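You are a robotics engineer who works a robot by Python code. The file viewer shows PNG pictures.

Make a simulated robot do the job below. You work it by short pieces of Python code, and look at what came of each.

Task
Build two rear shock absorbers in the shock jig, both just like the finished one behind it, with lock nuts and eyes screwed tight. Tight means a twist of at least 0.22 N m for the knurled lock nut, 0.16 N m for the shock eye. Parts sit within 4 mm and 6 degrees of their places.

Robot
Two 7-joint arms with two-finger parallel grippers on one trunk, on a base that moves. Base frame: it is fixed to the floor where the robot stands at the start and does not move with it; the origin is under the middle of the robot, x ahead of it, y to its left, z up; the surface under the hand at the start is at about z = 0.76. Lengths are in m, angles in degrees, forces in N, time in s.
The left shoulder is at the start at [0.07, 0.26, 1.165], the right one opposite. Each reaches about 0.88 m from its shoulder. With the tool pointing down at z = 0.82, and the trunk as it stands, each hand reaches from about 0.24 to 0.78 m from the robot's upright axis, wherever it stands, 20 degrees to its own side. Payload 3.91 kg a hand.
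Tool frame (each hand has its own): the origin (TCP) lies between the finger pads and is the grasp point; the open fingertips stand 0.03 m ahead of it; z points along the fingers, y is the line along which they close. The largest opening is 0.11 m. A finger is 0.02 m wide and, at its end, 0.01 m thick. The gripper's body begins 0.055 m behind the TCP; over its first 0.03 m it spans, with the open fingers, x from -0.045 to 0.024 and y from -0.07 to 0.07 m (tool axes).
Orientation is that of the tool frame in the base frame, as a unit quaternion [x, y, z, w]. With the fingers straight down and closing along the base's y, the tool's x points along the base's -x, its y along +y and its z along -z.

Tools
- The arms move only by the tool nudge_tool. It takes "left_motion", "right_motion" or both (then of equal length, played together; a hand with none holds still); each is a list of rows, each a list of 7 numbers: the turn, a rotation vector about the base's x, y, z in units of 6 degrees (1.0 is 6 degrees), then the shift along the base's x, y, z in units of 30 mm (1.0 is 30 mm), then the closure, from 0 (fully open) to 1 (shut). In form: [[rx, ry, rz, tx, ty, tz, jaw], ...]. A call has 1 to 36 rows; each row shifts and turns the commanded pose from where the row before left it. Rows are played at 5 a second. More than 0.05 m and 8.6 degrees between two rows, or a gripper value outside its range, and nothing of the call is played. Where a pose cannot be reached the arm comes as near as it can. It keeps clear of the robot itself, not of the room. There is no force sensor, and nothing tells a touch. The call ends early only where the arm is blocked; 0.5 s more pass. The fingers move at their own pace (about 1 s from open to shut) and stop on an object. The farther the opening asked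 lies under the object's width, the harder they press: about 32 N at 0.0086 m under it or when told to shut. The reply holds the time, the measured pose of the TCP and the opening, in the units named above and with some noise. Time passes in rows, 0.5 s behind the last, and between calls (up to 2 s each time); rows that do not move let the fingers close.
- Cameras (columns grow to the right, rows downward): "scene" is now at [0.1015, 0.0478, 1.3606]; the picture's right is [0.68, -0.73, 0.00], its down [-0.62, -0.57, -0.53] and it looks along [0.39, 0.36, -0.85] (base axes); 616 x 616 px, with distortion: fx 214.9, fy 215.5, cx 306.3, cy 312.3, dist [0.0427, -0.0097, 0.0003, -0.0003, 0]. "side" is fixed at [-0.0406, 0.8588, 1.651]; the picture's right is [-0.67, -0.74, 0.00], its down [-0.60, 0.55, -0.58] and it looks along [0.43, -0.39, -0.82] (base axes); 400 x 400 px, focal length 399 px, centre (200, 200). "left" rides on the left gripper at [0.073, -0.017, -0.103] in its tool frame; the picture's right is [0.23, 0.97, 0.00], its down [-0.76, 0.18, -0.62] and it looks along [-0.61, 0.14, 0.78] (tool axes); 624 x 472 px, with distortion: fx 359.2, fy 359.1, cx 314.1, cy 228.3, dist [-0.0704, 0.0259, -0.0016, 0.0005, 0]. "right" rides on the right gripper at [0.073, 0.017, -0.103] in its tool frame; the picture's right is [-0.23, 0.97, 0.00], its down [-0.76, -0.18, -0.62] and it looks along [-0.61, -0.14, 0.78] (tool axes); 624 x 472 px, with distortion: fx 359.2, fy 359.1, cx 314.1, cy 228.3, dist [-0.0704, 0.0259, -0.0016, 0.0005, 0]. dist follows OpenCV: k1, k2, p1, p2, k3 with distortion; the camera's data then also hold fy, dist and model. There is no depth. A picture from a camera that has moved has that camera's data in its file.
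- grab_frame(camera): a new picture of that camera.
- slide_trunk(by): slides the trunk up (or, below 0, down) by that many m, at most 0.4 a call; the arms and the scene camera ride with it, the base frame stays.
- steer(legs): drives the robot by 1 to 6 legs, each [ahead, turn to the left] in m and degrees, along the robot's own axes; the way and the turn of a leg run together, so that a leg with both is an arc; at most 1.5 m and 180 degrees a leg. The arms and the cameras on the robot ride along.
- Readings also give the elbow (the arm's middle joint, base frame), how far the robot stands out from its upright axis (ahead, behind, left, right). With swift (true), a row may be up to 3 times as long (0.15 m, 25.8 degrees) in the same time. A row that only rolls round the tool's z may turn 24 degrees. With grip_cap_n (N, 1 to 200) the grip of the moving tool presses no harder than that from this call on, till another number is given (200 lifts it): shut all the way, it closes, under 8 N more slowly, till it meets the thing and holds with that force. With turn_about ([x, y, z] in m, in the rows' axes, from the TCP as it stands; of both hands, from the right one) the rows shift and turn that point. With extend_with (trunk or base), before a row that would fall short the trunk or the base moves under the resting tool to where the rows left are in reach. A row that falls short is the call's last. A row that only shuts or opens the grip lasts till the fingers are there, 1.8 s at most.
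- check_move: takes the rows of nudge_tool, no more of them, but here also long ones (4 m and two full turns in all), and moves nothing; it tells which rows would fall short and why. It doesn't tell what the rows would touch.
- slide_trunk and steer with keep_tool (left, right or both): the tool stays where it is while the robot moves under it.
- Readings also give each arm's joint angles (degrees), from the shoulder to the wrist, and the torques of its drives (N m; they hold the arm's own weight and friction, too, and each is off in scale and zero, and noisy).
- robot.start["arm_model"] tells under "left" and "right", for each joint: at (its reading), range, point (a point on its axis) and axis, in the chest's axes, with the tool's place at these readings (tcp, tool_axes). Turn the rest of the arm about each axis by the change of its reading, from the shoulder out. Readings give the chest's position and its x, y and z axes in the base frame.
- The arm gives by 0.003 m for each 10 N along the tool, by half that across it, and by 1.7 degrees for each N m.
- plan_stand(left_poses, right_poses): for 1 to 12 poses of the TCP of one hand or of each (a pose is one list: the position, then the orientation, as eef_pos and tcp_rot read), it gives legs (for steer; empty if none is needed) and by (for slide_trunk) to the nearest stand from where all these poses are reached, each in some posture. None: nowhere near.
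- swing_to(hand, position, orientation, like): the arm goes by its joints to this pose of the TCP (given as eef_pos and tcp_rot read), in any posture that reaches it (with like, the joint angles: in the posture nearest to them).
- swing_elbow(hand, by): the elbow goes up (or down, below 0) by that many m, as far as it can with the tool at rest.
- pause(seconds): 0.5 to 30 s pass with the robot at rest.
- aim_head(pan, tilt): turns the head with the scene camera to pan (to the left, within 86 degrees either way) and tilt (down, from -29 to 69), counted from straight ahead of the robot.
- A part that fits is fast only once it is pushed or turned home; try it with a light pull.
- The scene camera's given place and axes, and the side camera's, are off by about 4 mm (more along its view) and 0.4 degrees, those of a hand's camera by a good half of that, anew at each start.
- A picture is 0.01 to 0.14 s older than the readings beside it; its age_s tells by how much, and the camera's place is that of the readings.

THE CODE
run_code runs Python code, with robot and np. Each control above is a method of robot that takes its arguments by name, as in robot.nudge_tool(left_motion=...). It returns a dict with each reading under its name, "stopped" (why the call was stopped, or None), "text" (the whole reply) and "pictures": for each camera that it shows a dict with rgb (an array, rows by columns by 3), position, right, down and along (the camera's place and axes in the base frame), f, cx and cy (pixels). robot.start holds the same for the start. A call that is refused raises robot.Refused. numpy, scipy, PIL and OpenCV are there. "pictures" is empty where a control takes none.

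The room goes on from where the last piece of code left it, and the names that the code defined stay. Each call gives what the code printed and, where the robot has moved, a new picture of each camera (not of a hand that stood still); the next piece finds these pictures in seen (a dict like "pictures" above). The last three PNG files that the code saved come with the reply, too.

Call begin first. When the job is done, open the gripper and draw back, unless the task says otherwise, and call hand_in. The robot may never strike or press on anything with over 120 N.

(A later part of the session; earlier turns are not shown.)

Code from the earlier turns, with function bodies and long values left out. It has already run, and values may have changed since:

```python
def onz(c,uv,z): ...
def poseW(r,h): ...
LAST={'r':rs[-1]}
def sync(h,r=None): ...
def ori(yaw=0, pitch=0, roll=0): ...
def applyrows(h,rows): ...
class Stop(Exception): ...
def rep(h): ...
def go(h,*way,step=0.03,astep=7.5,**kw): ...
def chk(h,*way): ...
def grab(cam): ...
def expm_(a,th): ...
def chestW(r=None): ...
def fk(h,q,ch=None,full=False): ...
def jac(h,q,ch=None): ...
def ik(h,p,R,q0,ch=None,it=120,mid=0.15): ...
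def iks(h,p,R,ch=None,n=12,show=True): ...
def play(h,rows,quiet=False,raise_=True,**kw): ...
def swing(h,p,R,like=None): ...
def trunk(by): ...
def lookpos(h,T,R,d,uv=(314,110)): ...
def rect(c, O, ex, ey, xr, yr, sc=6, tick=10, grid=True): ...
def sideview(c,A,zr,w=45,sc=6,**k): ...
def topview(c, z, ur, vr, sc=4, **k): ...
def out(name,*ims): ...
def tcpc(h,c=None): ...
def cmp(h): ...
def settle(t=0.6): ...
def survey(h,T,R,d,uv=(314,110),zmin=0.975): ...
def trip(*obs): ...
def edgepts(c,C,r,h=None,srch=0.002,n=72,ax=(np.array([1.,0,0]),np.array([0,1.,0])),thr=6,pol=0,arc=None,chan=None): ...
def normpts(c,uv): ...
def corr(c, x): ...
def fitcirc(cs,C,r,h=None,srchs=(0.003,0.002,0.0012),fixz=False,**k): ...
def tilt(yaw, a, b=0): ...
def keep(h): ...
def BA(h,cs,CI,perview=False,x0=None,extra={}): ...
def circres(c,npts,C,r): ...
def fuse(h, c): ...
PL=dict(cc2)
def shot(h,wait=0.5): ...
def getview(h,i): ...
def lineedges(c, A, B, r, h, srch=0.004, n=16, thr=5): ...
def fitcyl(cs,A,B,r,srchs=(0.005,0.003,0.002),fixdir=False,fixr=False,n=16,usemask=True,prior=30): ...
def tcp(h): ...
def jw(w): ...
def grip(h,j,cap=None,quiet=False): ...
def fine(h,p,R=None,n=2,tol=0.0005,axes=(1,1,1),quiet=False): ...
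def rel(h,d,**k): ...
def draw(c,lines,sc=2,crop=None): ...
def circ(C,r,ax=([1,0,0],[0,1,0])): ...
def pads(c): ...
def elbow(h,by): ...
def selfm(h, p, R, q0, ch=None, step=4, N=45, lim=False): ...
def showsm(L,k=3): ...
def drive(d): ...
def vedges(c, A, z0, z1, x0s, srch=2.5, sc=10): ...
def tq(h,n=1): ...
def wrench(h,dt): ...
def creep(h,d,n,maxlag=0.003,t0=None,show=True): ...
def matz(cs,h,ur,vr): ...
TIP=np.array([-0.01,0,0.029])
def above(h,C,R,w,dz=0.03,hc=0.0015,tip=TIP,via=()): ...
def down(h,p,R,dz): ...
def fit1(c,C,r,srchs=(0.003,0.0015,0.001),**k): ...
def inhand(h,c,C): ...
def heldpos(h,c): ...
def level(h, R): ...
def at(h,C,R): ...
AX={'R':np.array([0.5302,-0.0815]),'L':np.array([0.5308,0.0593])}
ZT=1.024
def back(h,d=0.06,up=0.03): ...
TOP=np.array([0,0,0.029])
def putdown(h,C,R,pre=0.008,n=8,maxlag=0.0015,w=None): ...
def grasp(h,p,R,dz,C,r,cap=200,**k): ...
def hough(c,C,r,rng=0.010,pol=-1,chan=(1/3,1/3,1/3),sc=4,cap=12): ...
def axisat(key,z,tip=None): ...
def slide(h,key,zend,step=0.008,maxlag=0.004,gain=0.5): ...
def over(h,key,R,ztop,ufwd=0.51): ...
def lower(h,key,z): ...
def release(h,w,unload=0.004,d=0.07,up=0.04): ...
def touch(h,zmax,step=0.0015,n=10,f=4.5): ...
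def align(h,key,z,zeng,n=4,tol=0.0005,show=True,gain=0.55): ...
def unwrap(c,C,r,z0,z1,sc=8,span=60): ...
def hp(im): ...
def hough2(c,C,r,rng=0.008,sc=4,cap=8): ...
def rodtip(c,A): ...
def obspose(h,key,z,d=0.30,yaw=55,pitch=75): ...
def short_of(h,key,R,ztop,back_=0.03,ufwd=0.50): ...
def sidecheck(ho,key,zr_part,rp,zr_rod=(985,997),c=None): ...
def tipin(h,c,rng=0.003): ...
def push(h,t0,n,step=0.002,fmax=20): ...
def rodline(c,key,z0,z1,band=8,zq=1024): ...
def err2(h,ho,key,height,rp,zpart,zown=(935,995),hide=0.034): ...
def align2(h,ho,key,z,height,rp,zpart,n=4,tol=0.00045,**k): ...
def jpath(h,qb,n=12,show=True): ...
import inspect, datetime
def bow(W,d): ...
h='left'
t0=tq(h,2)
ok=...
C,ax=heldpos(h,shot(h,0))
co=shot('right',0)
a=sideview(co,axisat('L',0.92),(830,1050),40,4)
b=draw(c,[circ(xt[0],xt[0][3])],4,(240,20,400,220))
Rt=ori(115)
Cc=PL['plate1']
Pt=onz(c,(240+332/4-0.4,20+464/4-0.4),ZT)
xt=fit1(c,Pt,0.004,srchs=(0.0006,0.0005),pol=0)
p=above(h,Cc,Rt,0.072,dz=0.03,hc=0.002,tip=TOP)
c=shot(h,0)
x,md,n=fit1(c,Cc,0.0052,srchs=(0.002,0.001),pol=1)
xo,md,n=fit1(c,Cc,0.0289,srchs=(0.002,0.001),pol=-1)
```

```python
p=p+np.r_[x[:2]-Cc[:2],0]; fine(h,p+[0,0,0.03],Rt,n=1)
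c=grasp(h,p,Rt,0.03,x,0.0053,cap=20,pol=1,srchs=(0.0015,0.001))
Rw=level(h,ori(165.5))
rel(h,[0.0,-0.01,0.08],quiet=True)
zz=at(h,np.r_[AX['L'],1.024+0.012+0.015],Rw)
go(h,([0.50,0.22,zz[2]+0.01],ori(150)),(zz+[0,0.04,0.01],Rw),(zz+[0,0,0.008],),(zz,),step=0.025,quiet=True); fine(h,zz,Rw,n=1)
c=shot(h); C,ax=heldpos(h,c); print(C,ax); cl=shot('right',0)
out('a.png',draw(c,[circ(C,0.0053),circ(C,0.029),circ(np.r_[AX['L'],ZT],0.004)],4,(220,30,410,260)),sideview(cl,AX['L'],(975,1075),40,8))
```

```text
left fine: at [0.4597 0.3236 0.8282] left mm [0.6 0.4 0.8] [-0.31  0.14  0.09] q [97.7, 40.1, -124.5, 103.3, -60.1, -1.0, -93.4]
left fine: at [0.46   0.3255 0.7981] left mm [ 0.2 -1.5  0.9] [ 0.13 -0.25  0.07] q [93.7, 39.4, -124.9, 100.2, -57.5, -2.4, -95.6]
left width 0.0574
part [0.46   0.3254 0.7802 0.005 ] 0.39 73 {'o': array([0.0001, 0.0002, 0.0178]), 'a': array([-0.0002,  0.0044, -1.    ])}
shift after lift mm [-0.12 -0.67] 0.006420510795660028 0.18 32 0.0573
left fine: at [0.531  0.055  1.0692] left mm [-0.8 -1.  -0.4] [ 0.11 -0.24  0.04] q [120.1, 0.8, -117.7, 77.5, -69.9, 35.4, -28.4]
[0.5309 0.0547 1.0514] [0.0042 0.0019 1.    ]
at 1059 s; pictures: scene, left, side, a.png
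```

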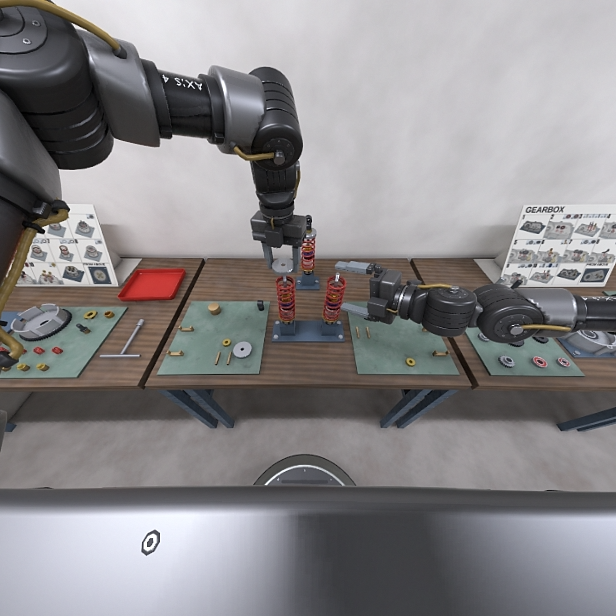

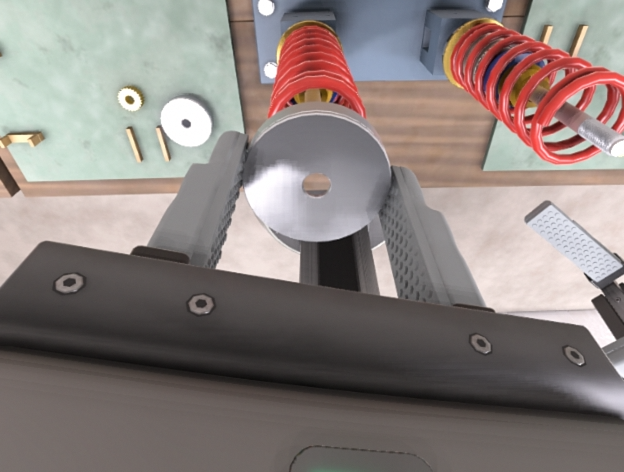

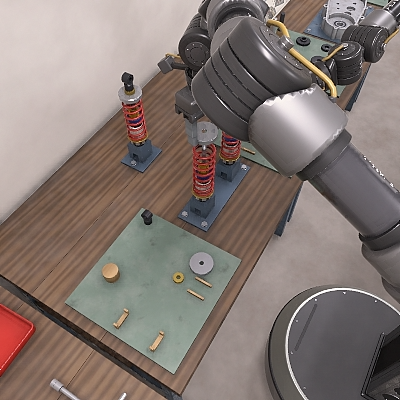

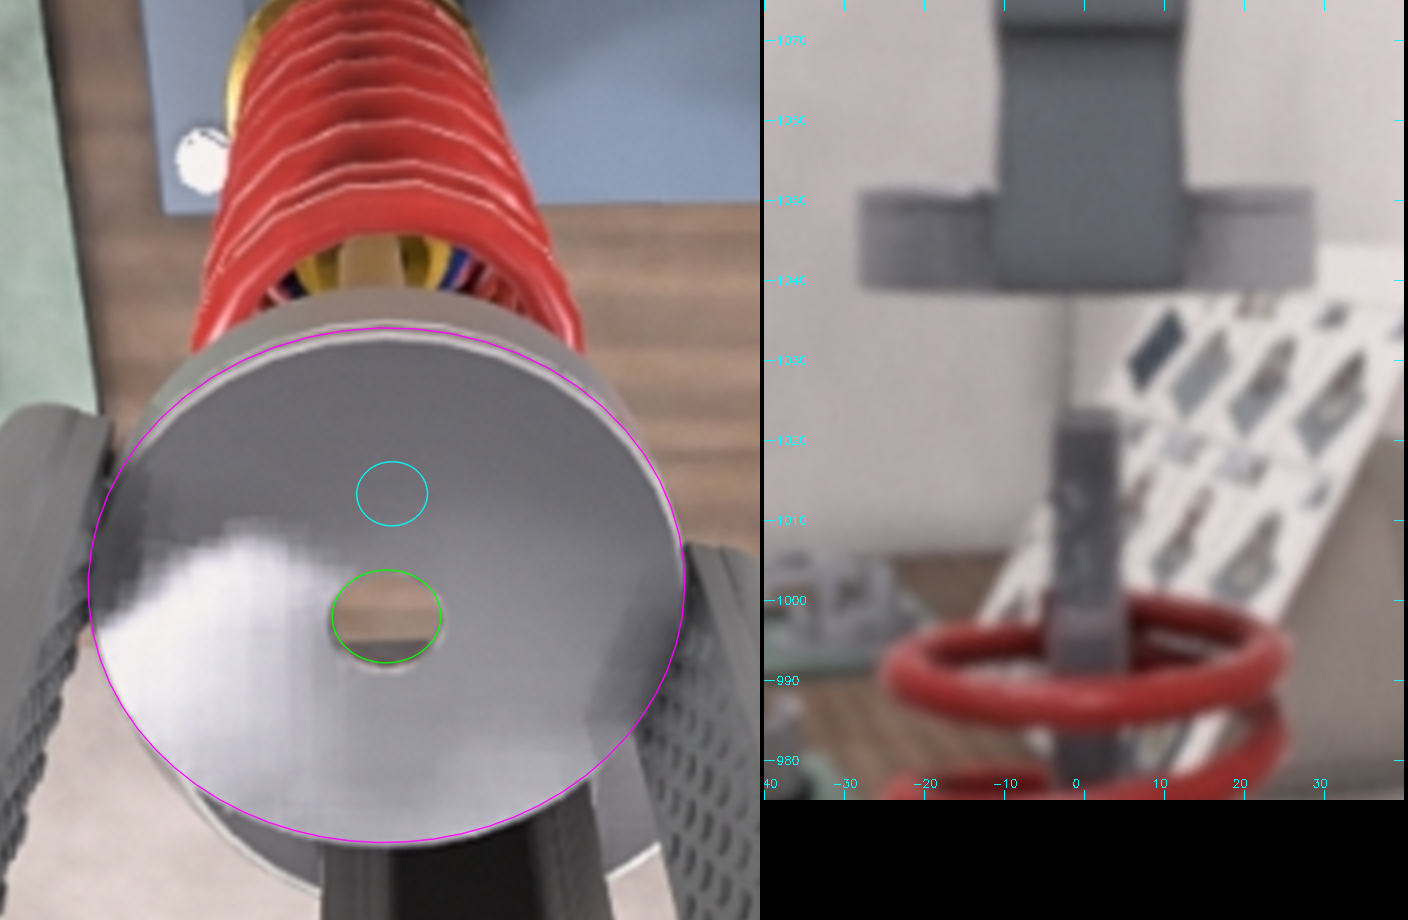

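```python
xo,md,n=fit1(c,C,0.029,srchs=(0.001,0.0006)); xh,md2,n2=fit1(c,C,0.0056,srchs=(0.0008,0.0005)); print(xo,md,n,xh,md2,n2)
rel(h,[-0.0002,-0.0006,-0.0215],step=0.007,quiet=True)
c=shot(h); C,ax=heldpos(h,c); print(C,ax); cl=shot('right',0)
print(vedges(cl,AX['L'],1003,1014,(-4.8,4.8),3)[:2],vedges(cl,AX['L'],C[2]*1e3-10,C[2]*1e3-3,(-29,29),2.5)[:2])
out('a.png',draw(c,[circ(C,0.0056),circ(np.r_[AX['L'],ZT],0.004)],12,(290,155,345,210)),sideview(cl,AX['L'],(975,1075),40,8))
```

```text
[0.5301 0.0546 1.0514 0.0288] 0.16 72 [0.5306 0.0548 1.0514 0.0055] 0.19 73
[0.5292 0.0529 1.0291] [0.0045 0.0014 1.    ]
(array([-3.9,  4.7]), 0.4) (array([-29.4,  28.4]), -0.5)
at 1061 s; pictures: scene, left, side, a.png
```

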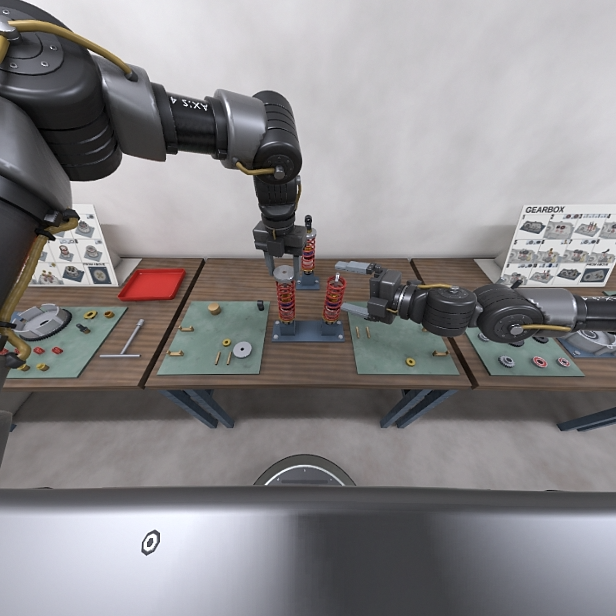

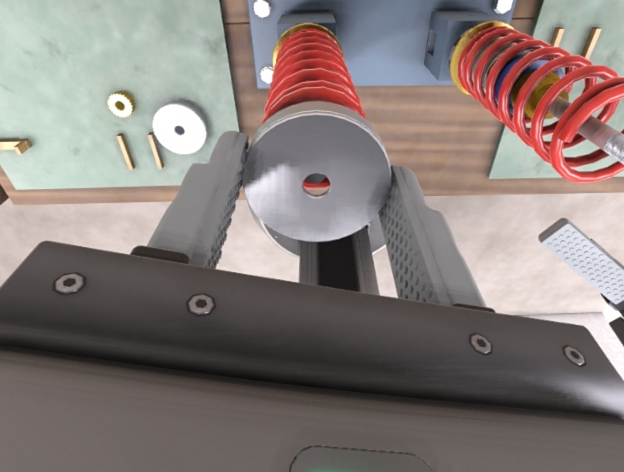

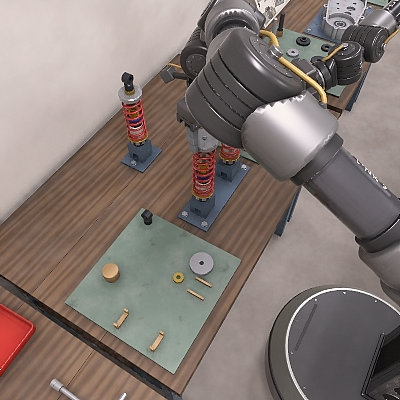

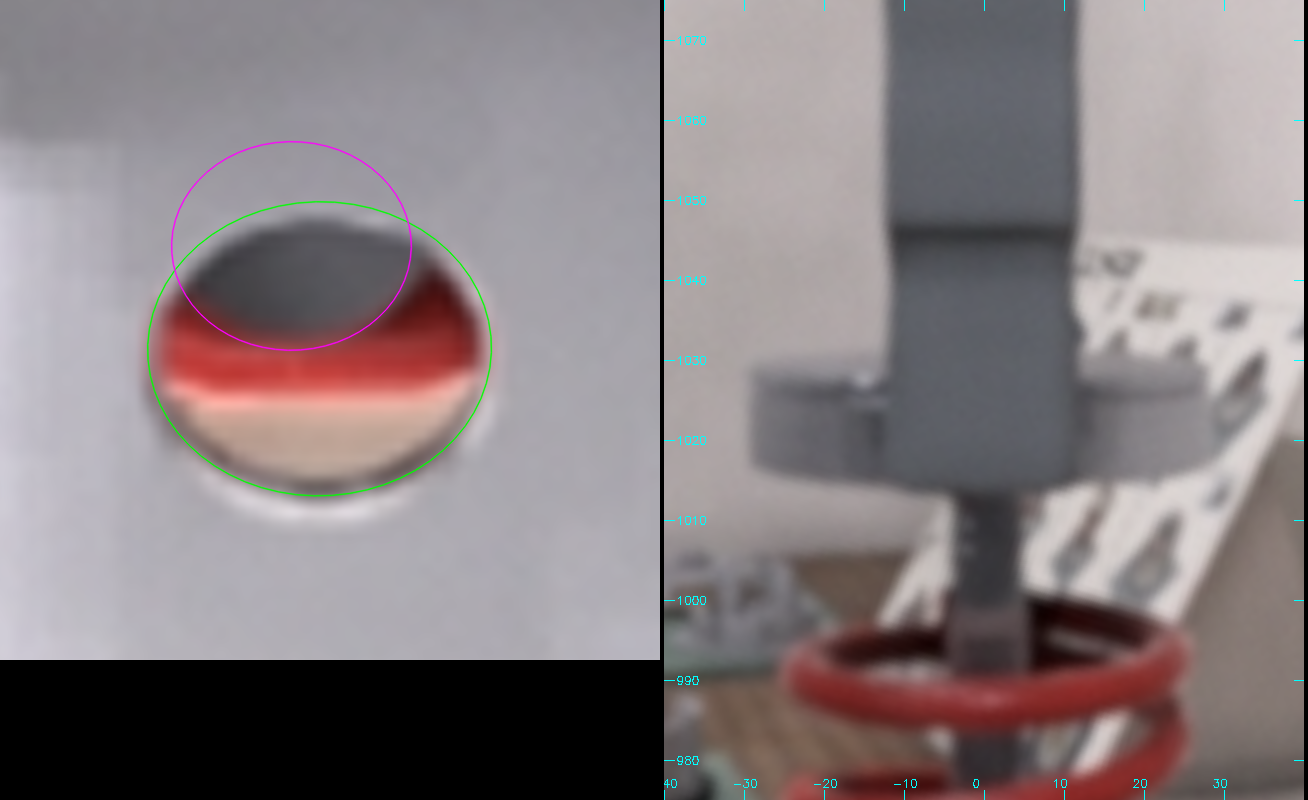

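```python
t0=tq(h,2)
rel(h,[0.0007,0.0007,-0.001],quiet=True); c=shot(h); C,ax=heldpos(h,c); print(C)
a=draw(c,[circ(C,0.0056),circ(np.r_[AX['L'],ZT],0.004)],8,(290,155,345,210))
e=AX['L']-C[:2]
if np.abs(e).max()>0.0005: rel(h,np.r_[e*0.6,0],quiet=True)
push(h,t0,6,step=0.0015,fmax=5)
c=shot(h); C,ax=heldpos(h,c); cl=shot('right',0)
out('a.png',a,draw(c,[circ(C,0.0056),circ(np.r_[AX['L'],ZT],0.004)],8,(290,155,345,220)),sideview(cl,AX['L'],(975,1075),40,8))
```

```text
[0.53   0.0544 1.0283]
part [0.5297 0.0544 1.0277] lag -1.9 F [-0.1  0.1  0.6] 0.0573
part [0.5312 0.0531 1.0255] lag -1.2 F [ 1.7 -1.5  0. ] 0.0573
part [0.5294 0.0545 1.025 ] lag -2.2 F [1.3 0.5 0.9] 0.0573
part [0.5302 0.0547 1.0223] lag -1.0 F [ 2.5 -1.1  0.7] 0.0573
part [0.5303 0.0553 1.021 ] lag -1.3 F [ 0.7  0.2 -0. ] 0.0573
part [0.5305 0.0551 1.0206] lag -2.3 F [ 1.4 -0.7  0.5] 0.0573
at 1067 s; pictures: scene, left, side, a.png
```

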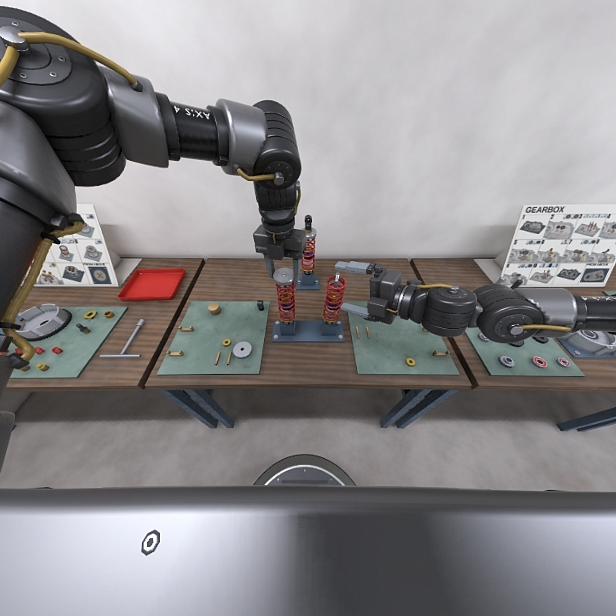

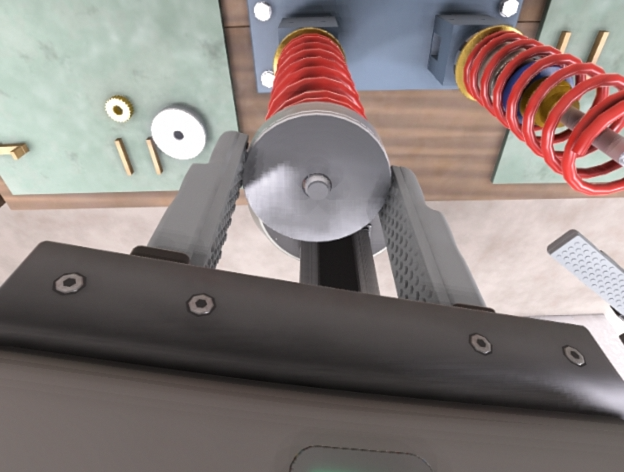

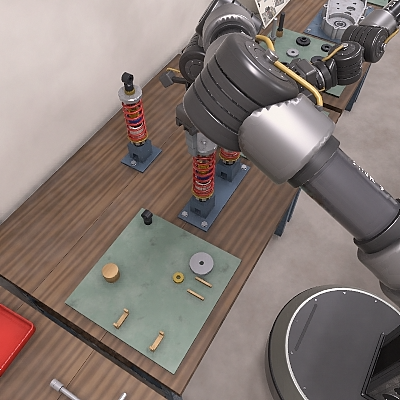

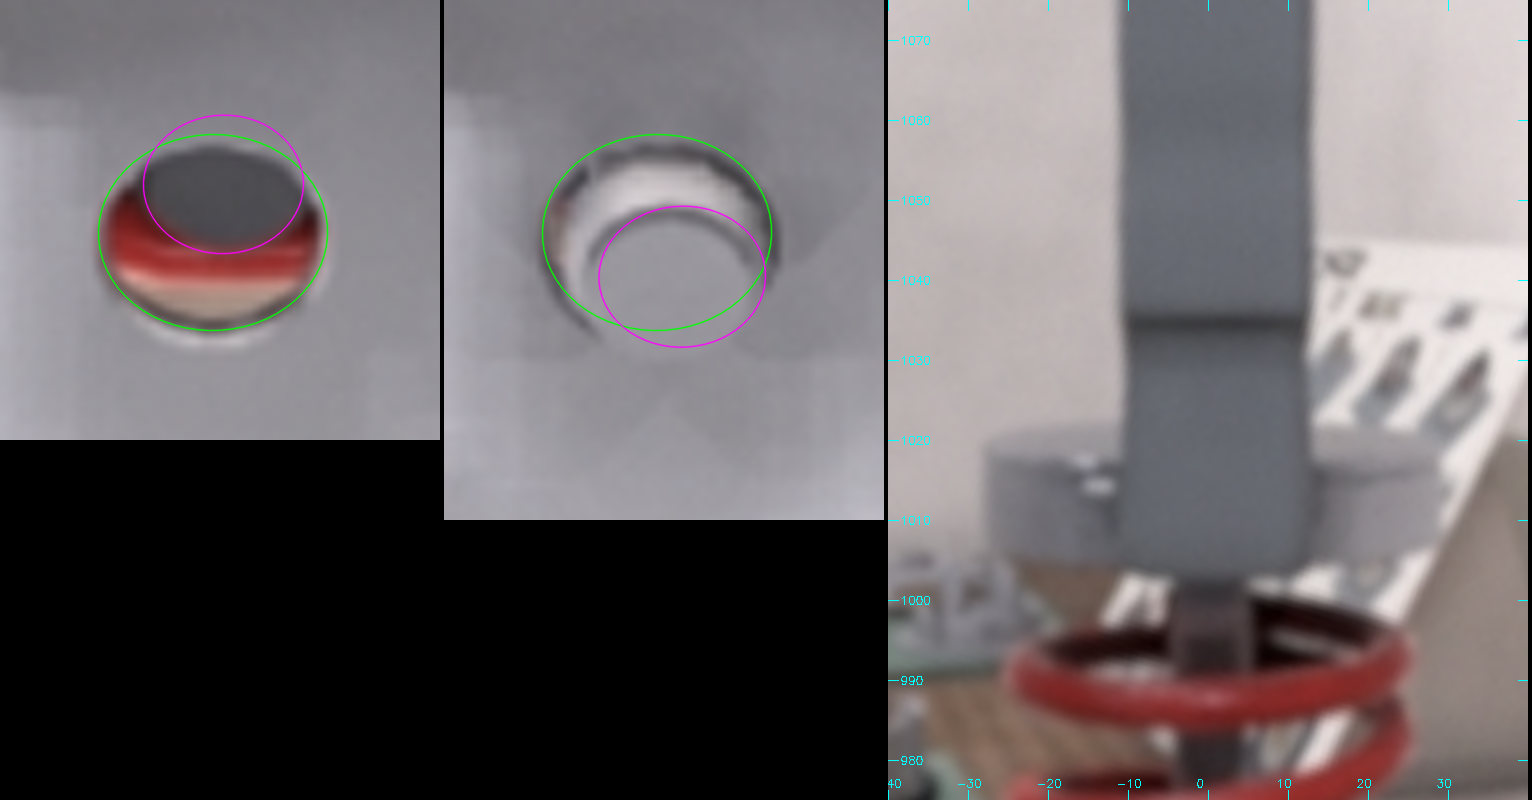

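```python
rel(h,[0,0,-0.008],step=0.003,quiet=True)
push(h,t0,12,step=0.0015,fmax=5)
c=shot(h); C,ax=heldpos(h,c); cl=shot('right',0); print(C,ax)
out('a.png',draw(c,[circ(C,0.0056),circ(C,0.029)],4,(220,60,410,280)),sideview(cl,AX['L'],(960,1060),40,8))
```

```text
part [0.5305 0.0553 1.0102] lag -1.4 F [0.8 0.5 0.1] 0.0573
part [0.5307 0.0555 1.0086] lag -1.3 F [ 7.5 -3.3  0. ] 0.0573
part [0.5314 0.0542 1.0067] lag -0.9 F [ 4.5 -1.3  0.6] 0.0573
part [0.5306 0.0541 1.0055] lag -1.2 F [ 2.7 -0.6 -0.4] 0.0573
part [0.5314 0.0539 1.004 ] lag -1.2 F [ 3.3 -0.9 -0.8] 0.0573
part [0.5301 0.0537 1.0014] lag -0.1 F [ 4.1 -1.2 -0.3] 0.0573
part [0.5304 0.0532 1.0016] lag -1.9 F [ 6.9 -0.9 -0.1] 0.0573
part [0.5299 0.054  1.0012] lag -2.9 F [3.  0.3 0.8] 0.0573
part [0.5299 0.054  1.0012] lag -4.4 F [1.2 0.3 3.9] 0.0573
part [0.5303 0.054  1.0007] lag -5.4 F [ 3.  -1.1  6.7] 0.0574
[0.53   0.0531 0.9998] [ 0.001  -0.0036  1.    ]
at 1074 s; pictures: scene, left, side, a.png
```

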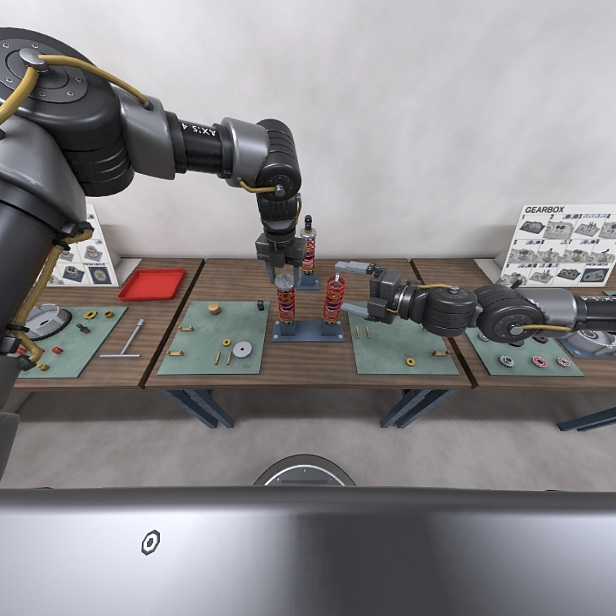

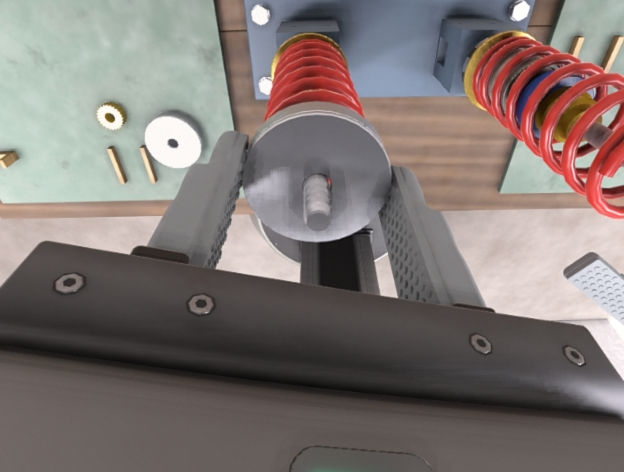

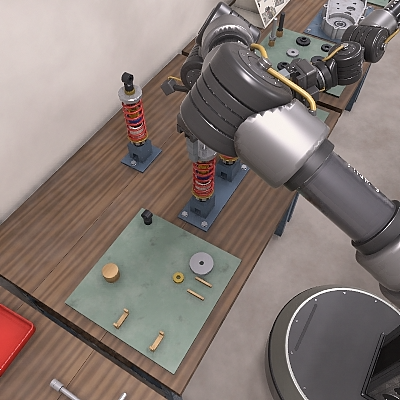

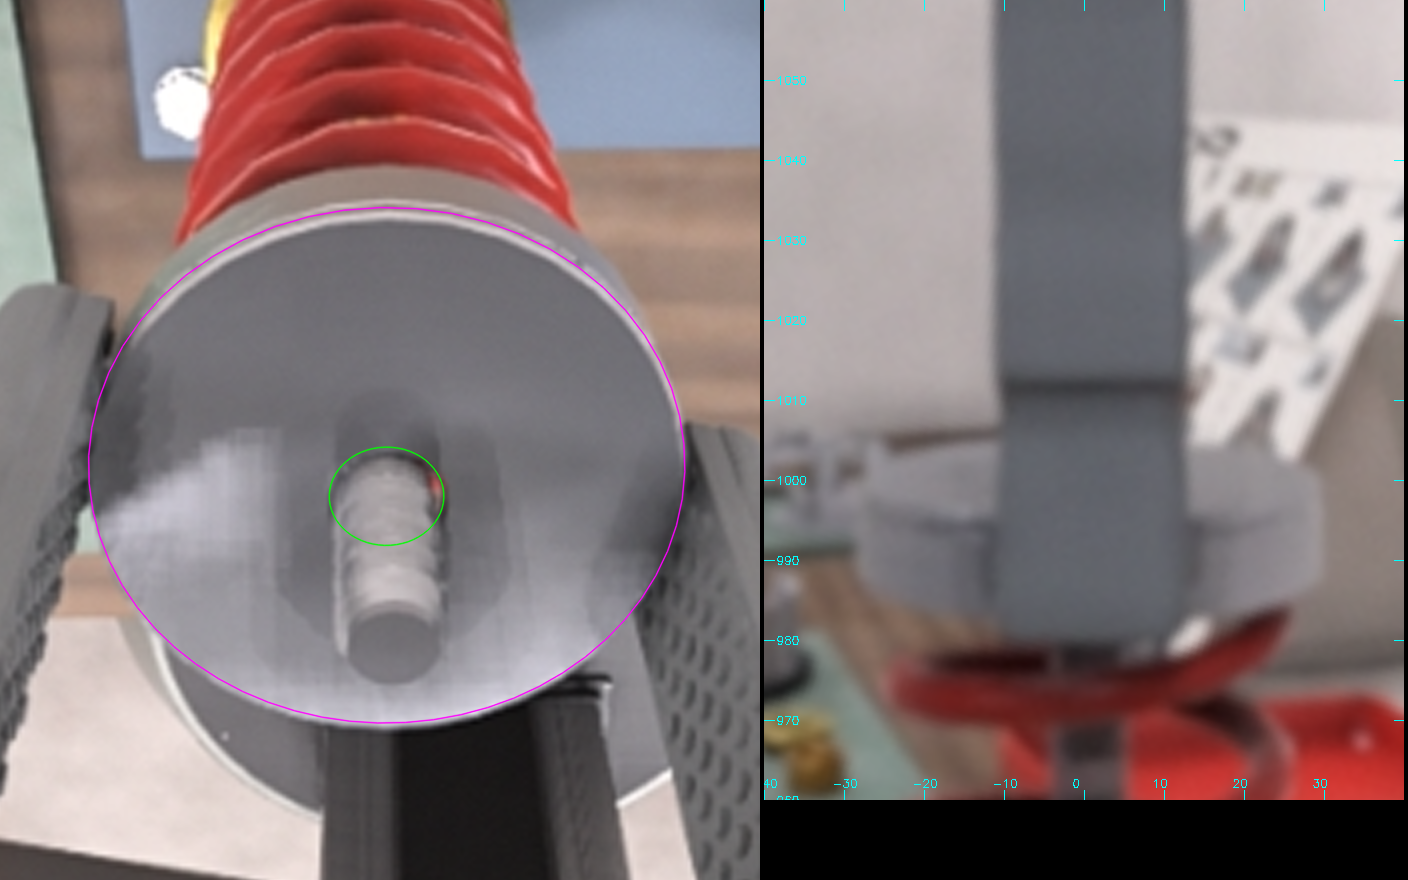

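```python
rel(h,[0,0,0.004],quiet=True); grip(h,jw(0.075)); rel(h,[0,0,0.02],step=0.007,quiet=True); rel(h,[0,0,0.045],step=0.015,quiet=True)
c=shot(h); co=shot('right',0); a=sideview(co,AX['L'],(960,1060),40,6)
po,Ro=obspose('right','R',1.0,0.24); print(po); iks('right',po,Ro)
chk('right',(po,Ro))
out('a.png',a,c['rgb'])
```

```text
left width 0.0753
[ 0.4698 -0.1818  1.0297]
   [ 29.  48. -20. 128. -47. -10. -17.] margin 16 elbow [ 0.18 -0.53  0.98]
   [ 57.  64. -69. 128. -14.  -9. -14.] margin 16 elbow [ 0.19 -0.59  1.1 ]
   [-64. 133.  18. 128.  40. -10. -11.] margin 2 elbow [ 0.28 -0.53  1.28]
every row is in reach
at 1077 s; pictures: scene, left, side, a.png
```

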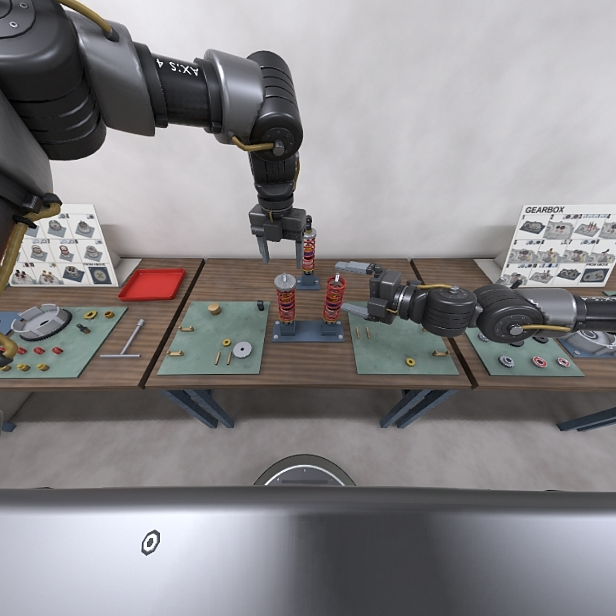

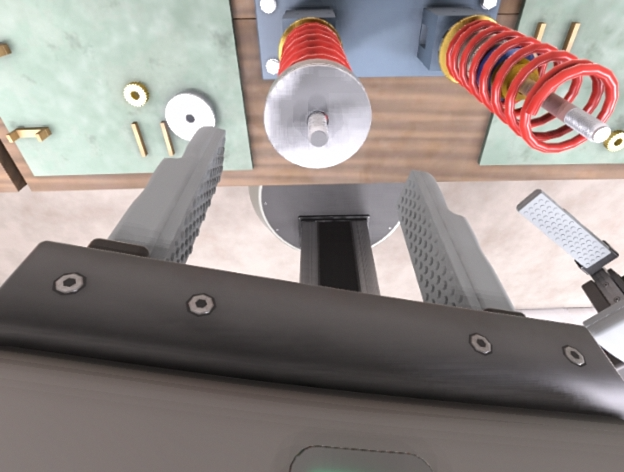

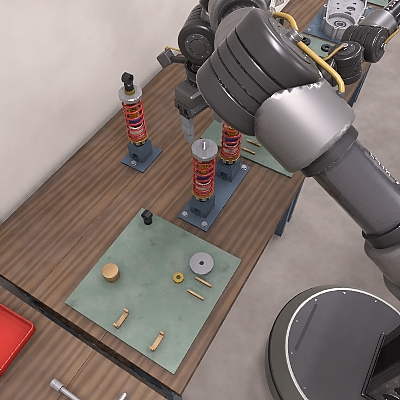

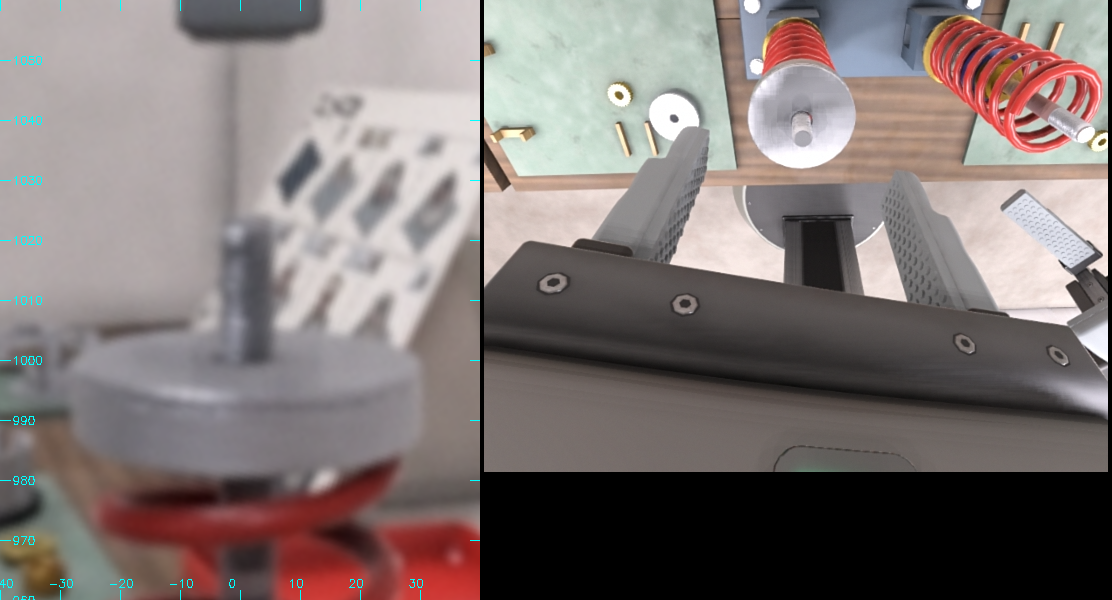

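```python
po,Ro=obspose('right','R',1.005,0.28); print(po); go('right',(po,Ro),step=0.025)
go(h,([0.53,0.0,1.10],),([0.53,-0.085,1.085],),step=0.025); c=shot(h); co=shot('right',0)
xt=fit1(c,np.r_[AX['R'],ZT],0.004,srchs=(0.002,0.001,0.0005),pol=0); print(xt)
out('a.png',draw(c,[circ(xt[0],xt[0][3]),circ(np.r_[AX['R'],ZT],0.004)],8,(280,90,360,170)),sideview(co,AX['R'],(960,1060),40,6))
```

```text
[ 0.4596 -0.22    1.0414]
right p [ 0.4597 -0.2186  1.0418] err mm [0.1 1.3 0.4] rot err [ 0.2 -0.4  0.4] w 0.1096 q [87.2, 71.5, -107.7, 128.5, 1.3, -3.0, -13.0]
STOPPED None [('left hand out of reach, approached as far as the arm can', "row 7 (row 7: the arm would meet the robot's body; short by 0.017 m and 0.0 degrees)")]
left p [ 0.5304 -0.0663  1.09  ] err mm [ 0.4 18.7  5. ] rot err [-0.   0.5  0.1] w 0.0753 q [120.7, -20.9, -124.5, 52.0, -70.9, 50.6, -31.5]
Traceback (most recent call last):
  File "code142", line 3, in <module>
    go(h,([0.53,0.0,1.10],),([0.53,-0.085,1.085],),step=0.025); c=shot(h); co=shot('right',0)
    ~~^^^^^^^^^^^^^^^^^^^^^^^^^^^^^^^^^^^^^^^^^^^^^^^^^^^^^^^^
  File "code7", line 40, in go
    rows,p,R,j=mkrows(h,way,step,astep); return play(h,rows,**kw)
                                                ~~~~^^^^^^^^^^^^^
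  File "code9", line 10, in play
    if raise_: raise Stop(r['stopped'])
               ^^^^^^^^^^^^^^^^^^^^^^^^
Stop: None
at 1081 s; pictures: scene, right, left, side
```

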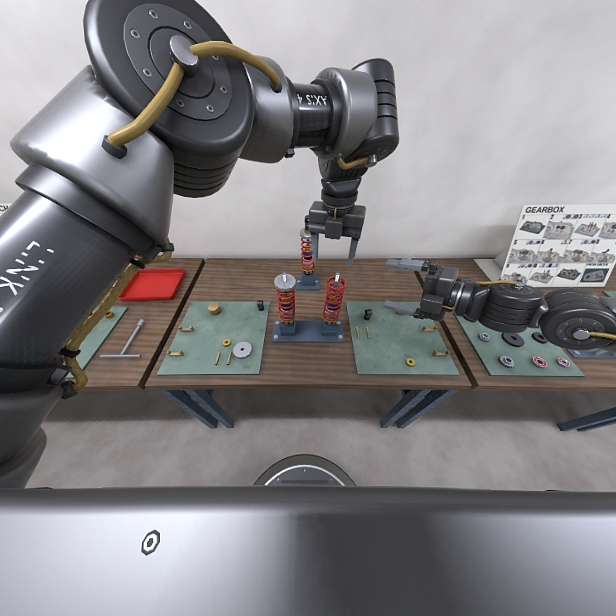

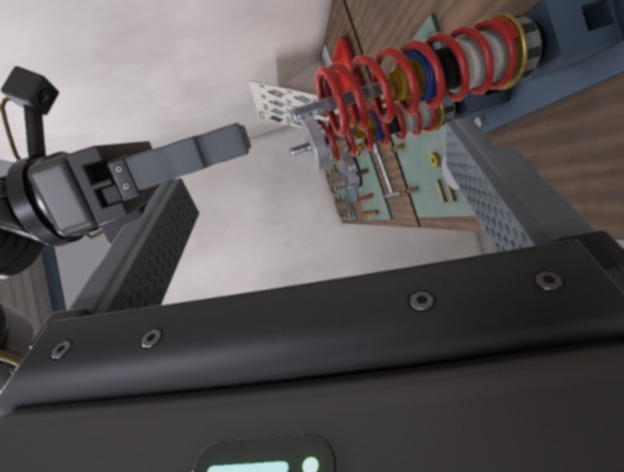

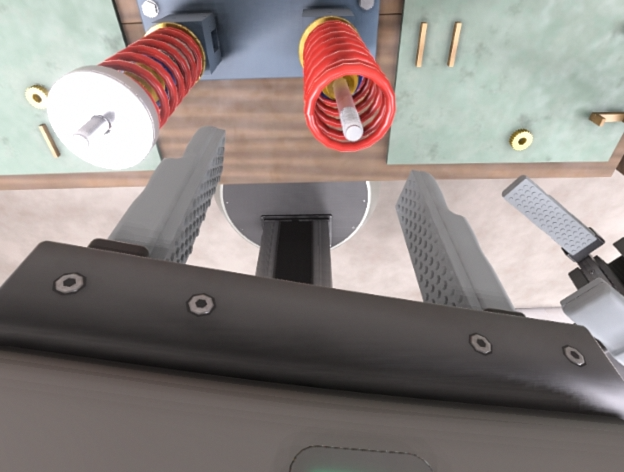

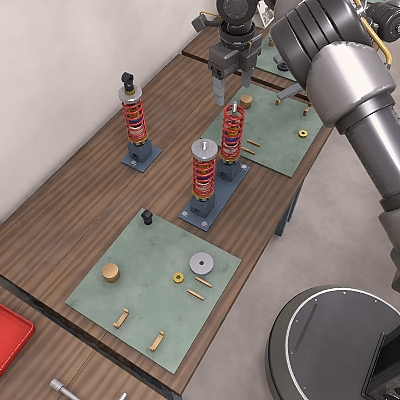

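```python
c=shot(h); xt=fit1(c,np.r_[AX['R'],ZT],0.004,srchs=(0.002,0.001,0.0005),pol=0); print(xt)
out('a.png',draw(c,[circ(xt[0],xt[0][3]),circ(np.r_[AX['R'],ZT],0.004)],8,(310,90,390,170)))
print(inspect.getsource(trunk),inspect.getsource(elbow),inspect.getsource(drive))
chk(h,([0.53,-0.085,1.07],),([0.53,-0.085,1.02],))
print({k:v for k,v in LAST['r'].items() if 'chest' in k or 'elbow' in k})
```

```text
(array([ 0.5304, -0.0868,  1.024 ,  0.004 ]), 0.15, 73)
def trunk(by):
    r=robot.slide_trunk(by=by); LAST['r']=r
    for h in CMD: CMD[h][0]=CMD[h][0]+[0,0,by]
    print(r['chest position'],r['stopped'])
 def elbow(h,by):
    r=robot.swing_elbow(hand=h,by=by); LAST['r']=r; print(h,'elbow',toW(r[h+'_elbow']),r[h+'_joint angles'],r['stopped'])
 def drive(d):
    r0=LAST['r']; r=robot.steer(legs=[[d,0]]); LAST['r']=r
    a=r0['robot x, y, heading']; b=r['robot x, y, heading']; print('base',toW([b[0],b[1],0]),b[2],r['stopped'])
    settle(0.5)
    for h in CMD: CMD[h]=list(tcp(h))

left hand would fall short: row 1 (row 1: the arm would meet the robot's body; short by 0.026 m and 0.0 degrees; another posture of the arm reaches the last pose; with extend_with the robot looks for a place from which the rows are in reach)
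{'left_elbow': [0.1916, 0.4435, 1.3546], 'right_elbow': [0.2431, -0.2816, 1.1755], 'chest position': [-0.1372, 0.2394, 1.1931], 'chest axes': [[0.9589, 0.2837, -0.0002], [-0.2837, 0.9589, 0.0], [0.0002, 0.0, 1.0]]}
at 1081 s; pictures: scene, side, a.png
```

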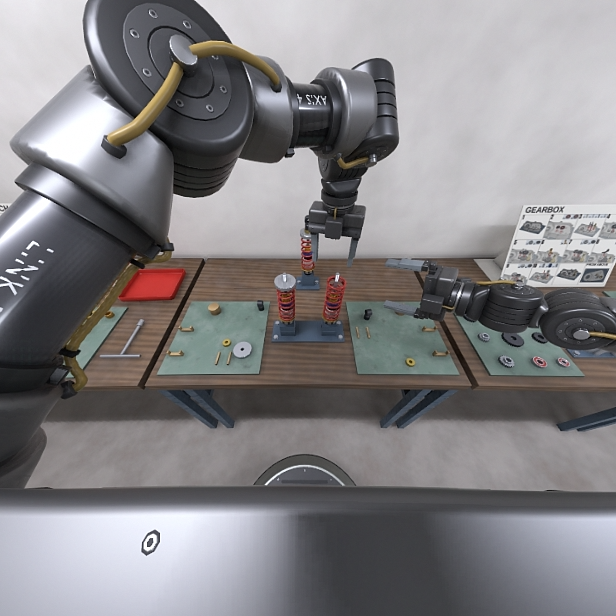

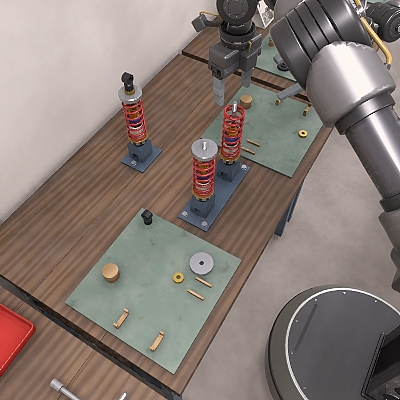

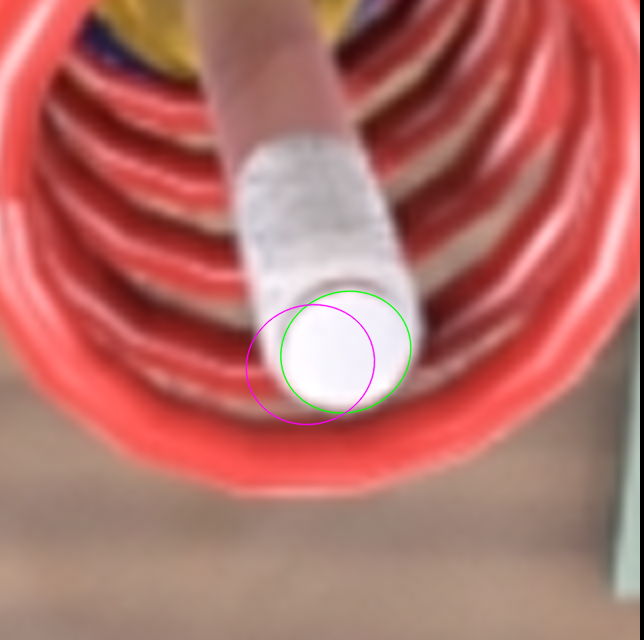

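```python
AX['R']=np.array([0.5302,-0.0865])
iks('left',np.array([0.53,-0.0865,1.05]),ori(165.5),n=25)
elbow('left',-0.04)
chk(h,([0.53,-0.0865,1.07],),([0.53,-0.0865,1.015],))
```

```text
left elbow [0.3405 0.0938 1.3365] [117.1, -21.8, -117.9, 44.7, -82.0, 44.8, -40.8] None
left hand would fall short: row 1, 2 (row 1: the arm would meet the robot's body; short by 0.027 m and 0.0 degrees; another posture of the arm reaches the last pose; with extend_with the robot looks for a place from which the rows are in reach)
at 1082 s; pictures: scene, side
```

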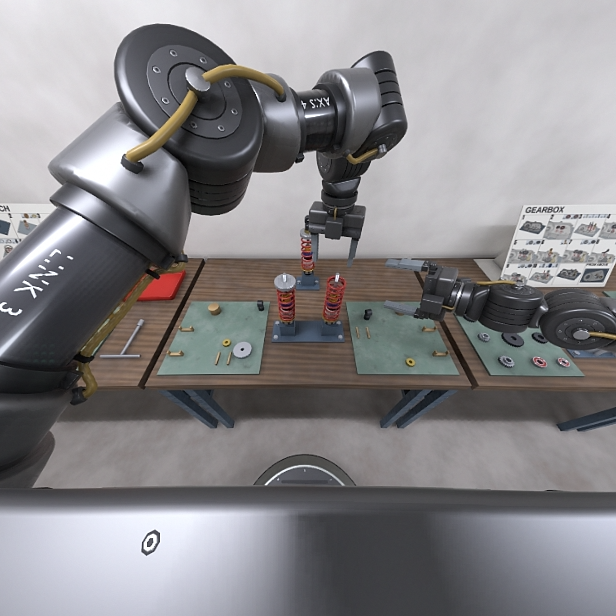

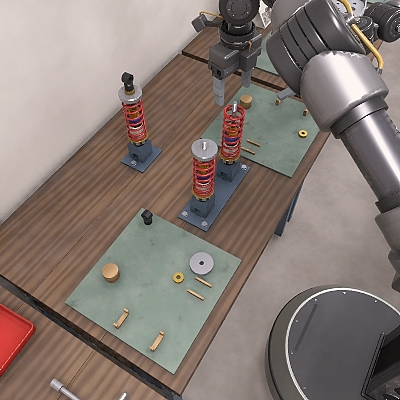

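```python
go(h,([0.52,0.10,1.10],),([0.48,0.19,1.03],),step=0.025)
Cc=PL['plate2']
for yaw,pit in((-58,20),(-45,20),(-58,28)):
    Rt=ori(-58,pit,180); Rw=ori(yaw,pit,180); print(yaw,pit)
    chk(h,([Cc[0],Cc[1],0.95],Rt),([Cc[0]-0.005,Cc[1]+0.008,0.80],),([Cc[0],Cc[1],0.95],),([0.49,0.15,1.08],Rw),([0.525,-0.08,1.08],),([0.525,-0.08,1.015],))
    iks(h,np.array([0.525,-0.08,1.05]),Rw); iks(h,np.array([Cc[0]-0.005,Cc[1]+0.008,0.80]),Rt)
```

```text
left p [0.4813 0.1897 1.0295] err mm [ 1.3 -0.3 -0.5] rot err [0. 0. 0.] w 0.0753 q [120.3, 22.9, -118.9, 104.1, -67.3, 23.4, -25.3]
-58 20
every row is in reach
   [ 111.   -2. -103.   81.  -61.   14.  -59.] margin 21 elbow [0.39 0.22 1.32]
   [ 70.  44. -91. 111. -60. -20. -89.] margin 24 elbow [0.31 0.5  1.09]
-45 20
every row is in reach
   [ 112.   -4. -104.   82.  -62.   11.  -45.] margin 19 elbow [0.38 0.21 1.33]
   [ 70.  44. -91. 111. -60. -20. -89.] margin 24 elbow [0.31 0.5  1.09]
-58 28
every row is in reach
   [107.   4. -98.  88. -59.   4. -59.] margin 25 elbow [0.4  0.25 1.3 ]
   [ 58.  49. -78. 112. -56. -22. -99.] margin 28 elbow [0.27 0.53 1.06]
   [ 96. -19. 138. 111.  69. -25. -61.] margin 4 elbow [0.4  0.16 1.21]
at 1085 s; pictures: scene, left, side
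```

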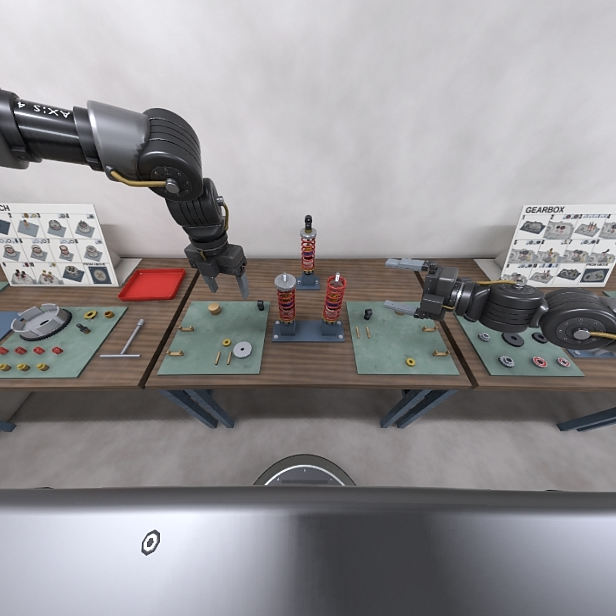

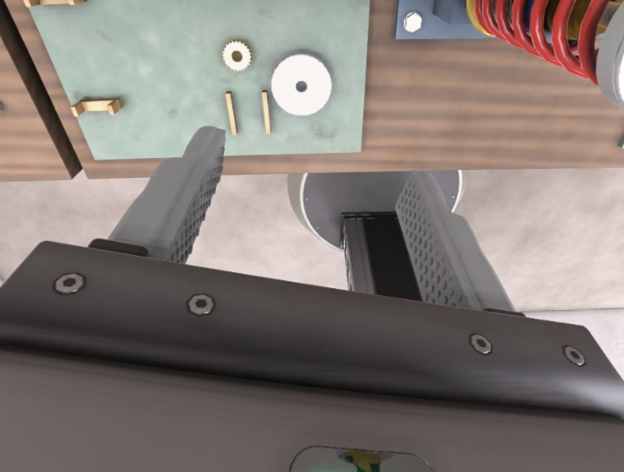

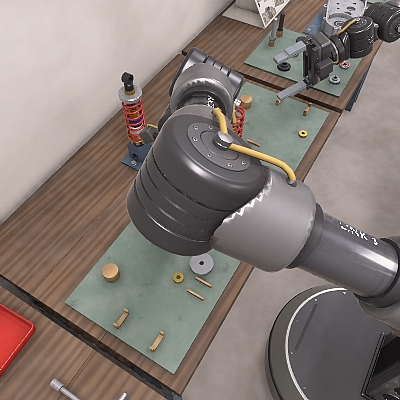

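```python
Rt=ori(-58,20,180); dr=np.array([np.cos(np.radians(-58)),np.sin(np.radians(-58)),0])
p=above(h,Cc[:3]-0.006*dr,Rt,0.072,dz=0.03,hc=0.0015,tip=TIP,via=[([Cc[0]-0.005,Cc[1]+0.015,0.95],Rt)])
c=shot(h,0); x,md,n=fit1(c,Cc,0.0052,srchs=(0.002,0.001),pol=1); print(x,md,n,Cc); xo,md,n=fit1(c,Cc,0.0289,srchs=(0.002,0.001),pol=-1); print(xo,md,n)
out('a.png',draw(c,[circ(x,x[3]),circ(xo,xo[3])]+pads(c),3,(150,20,480,300)))
```

```text
left fine: at [0.4456 0.2085 0.8309] left mm [-0.6 -0.4 -0.8] [-0.28 -0.2   0.07] q [94.4, 39.2, -123.4, 114.9, -40.9, -13.5, -79.3]
[0.4487 0.2022 0.7801 0.0053] 0.13 73 [0.4485 0.2025 0.7801 0.0289]
[0.4484 0.2026 0.7801 0.029 ] 0.15 72
at 1092 s; pictures: scene, left, side, a.png
```

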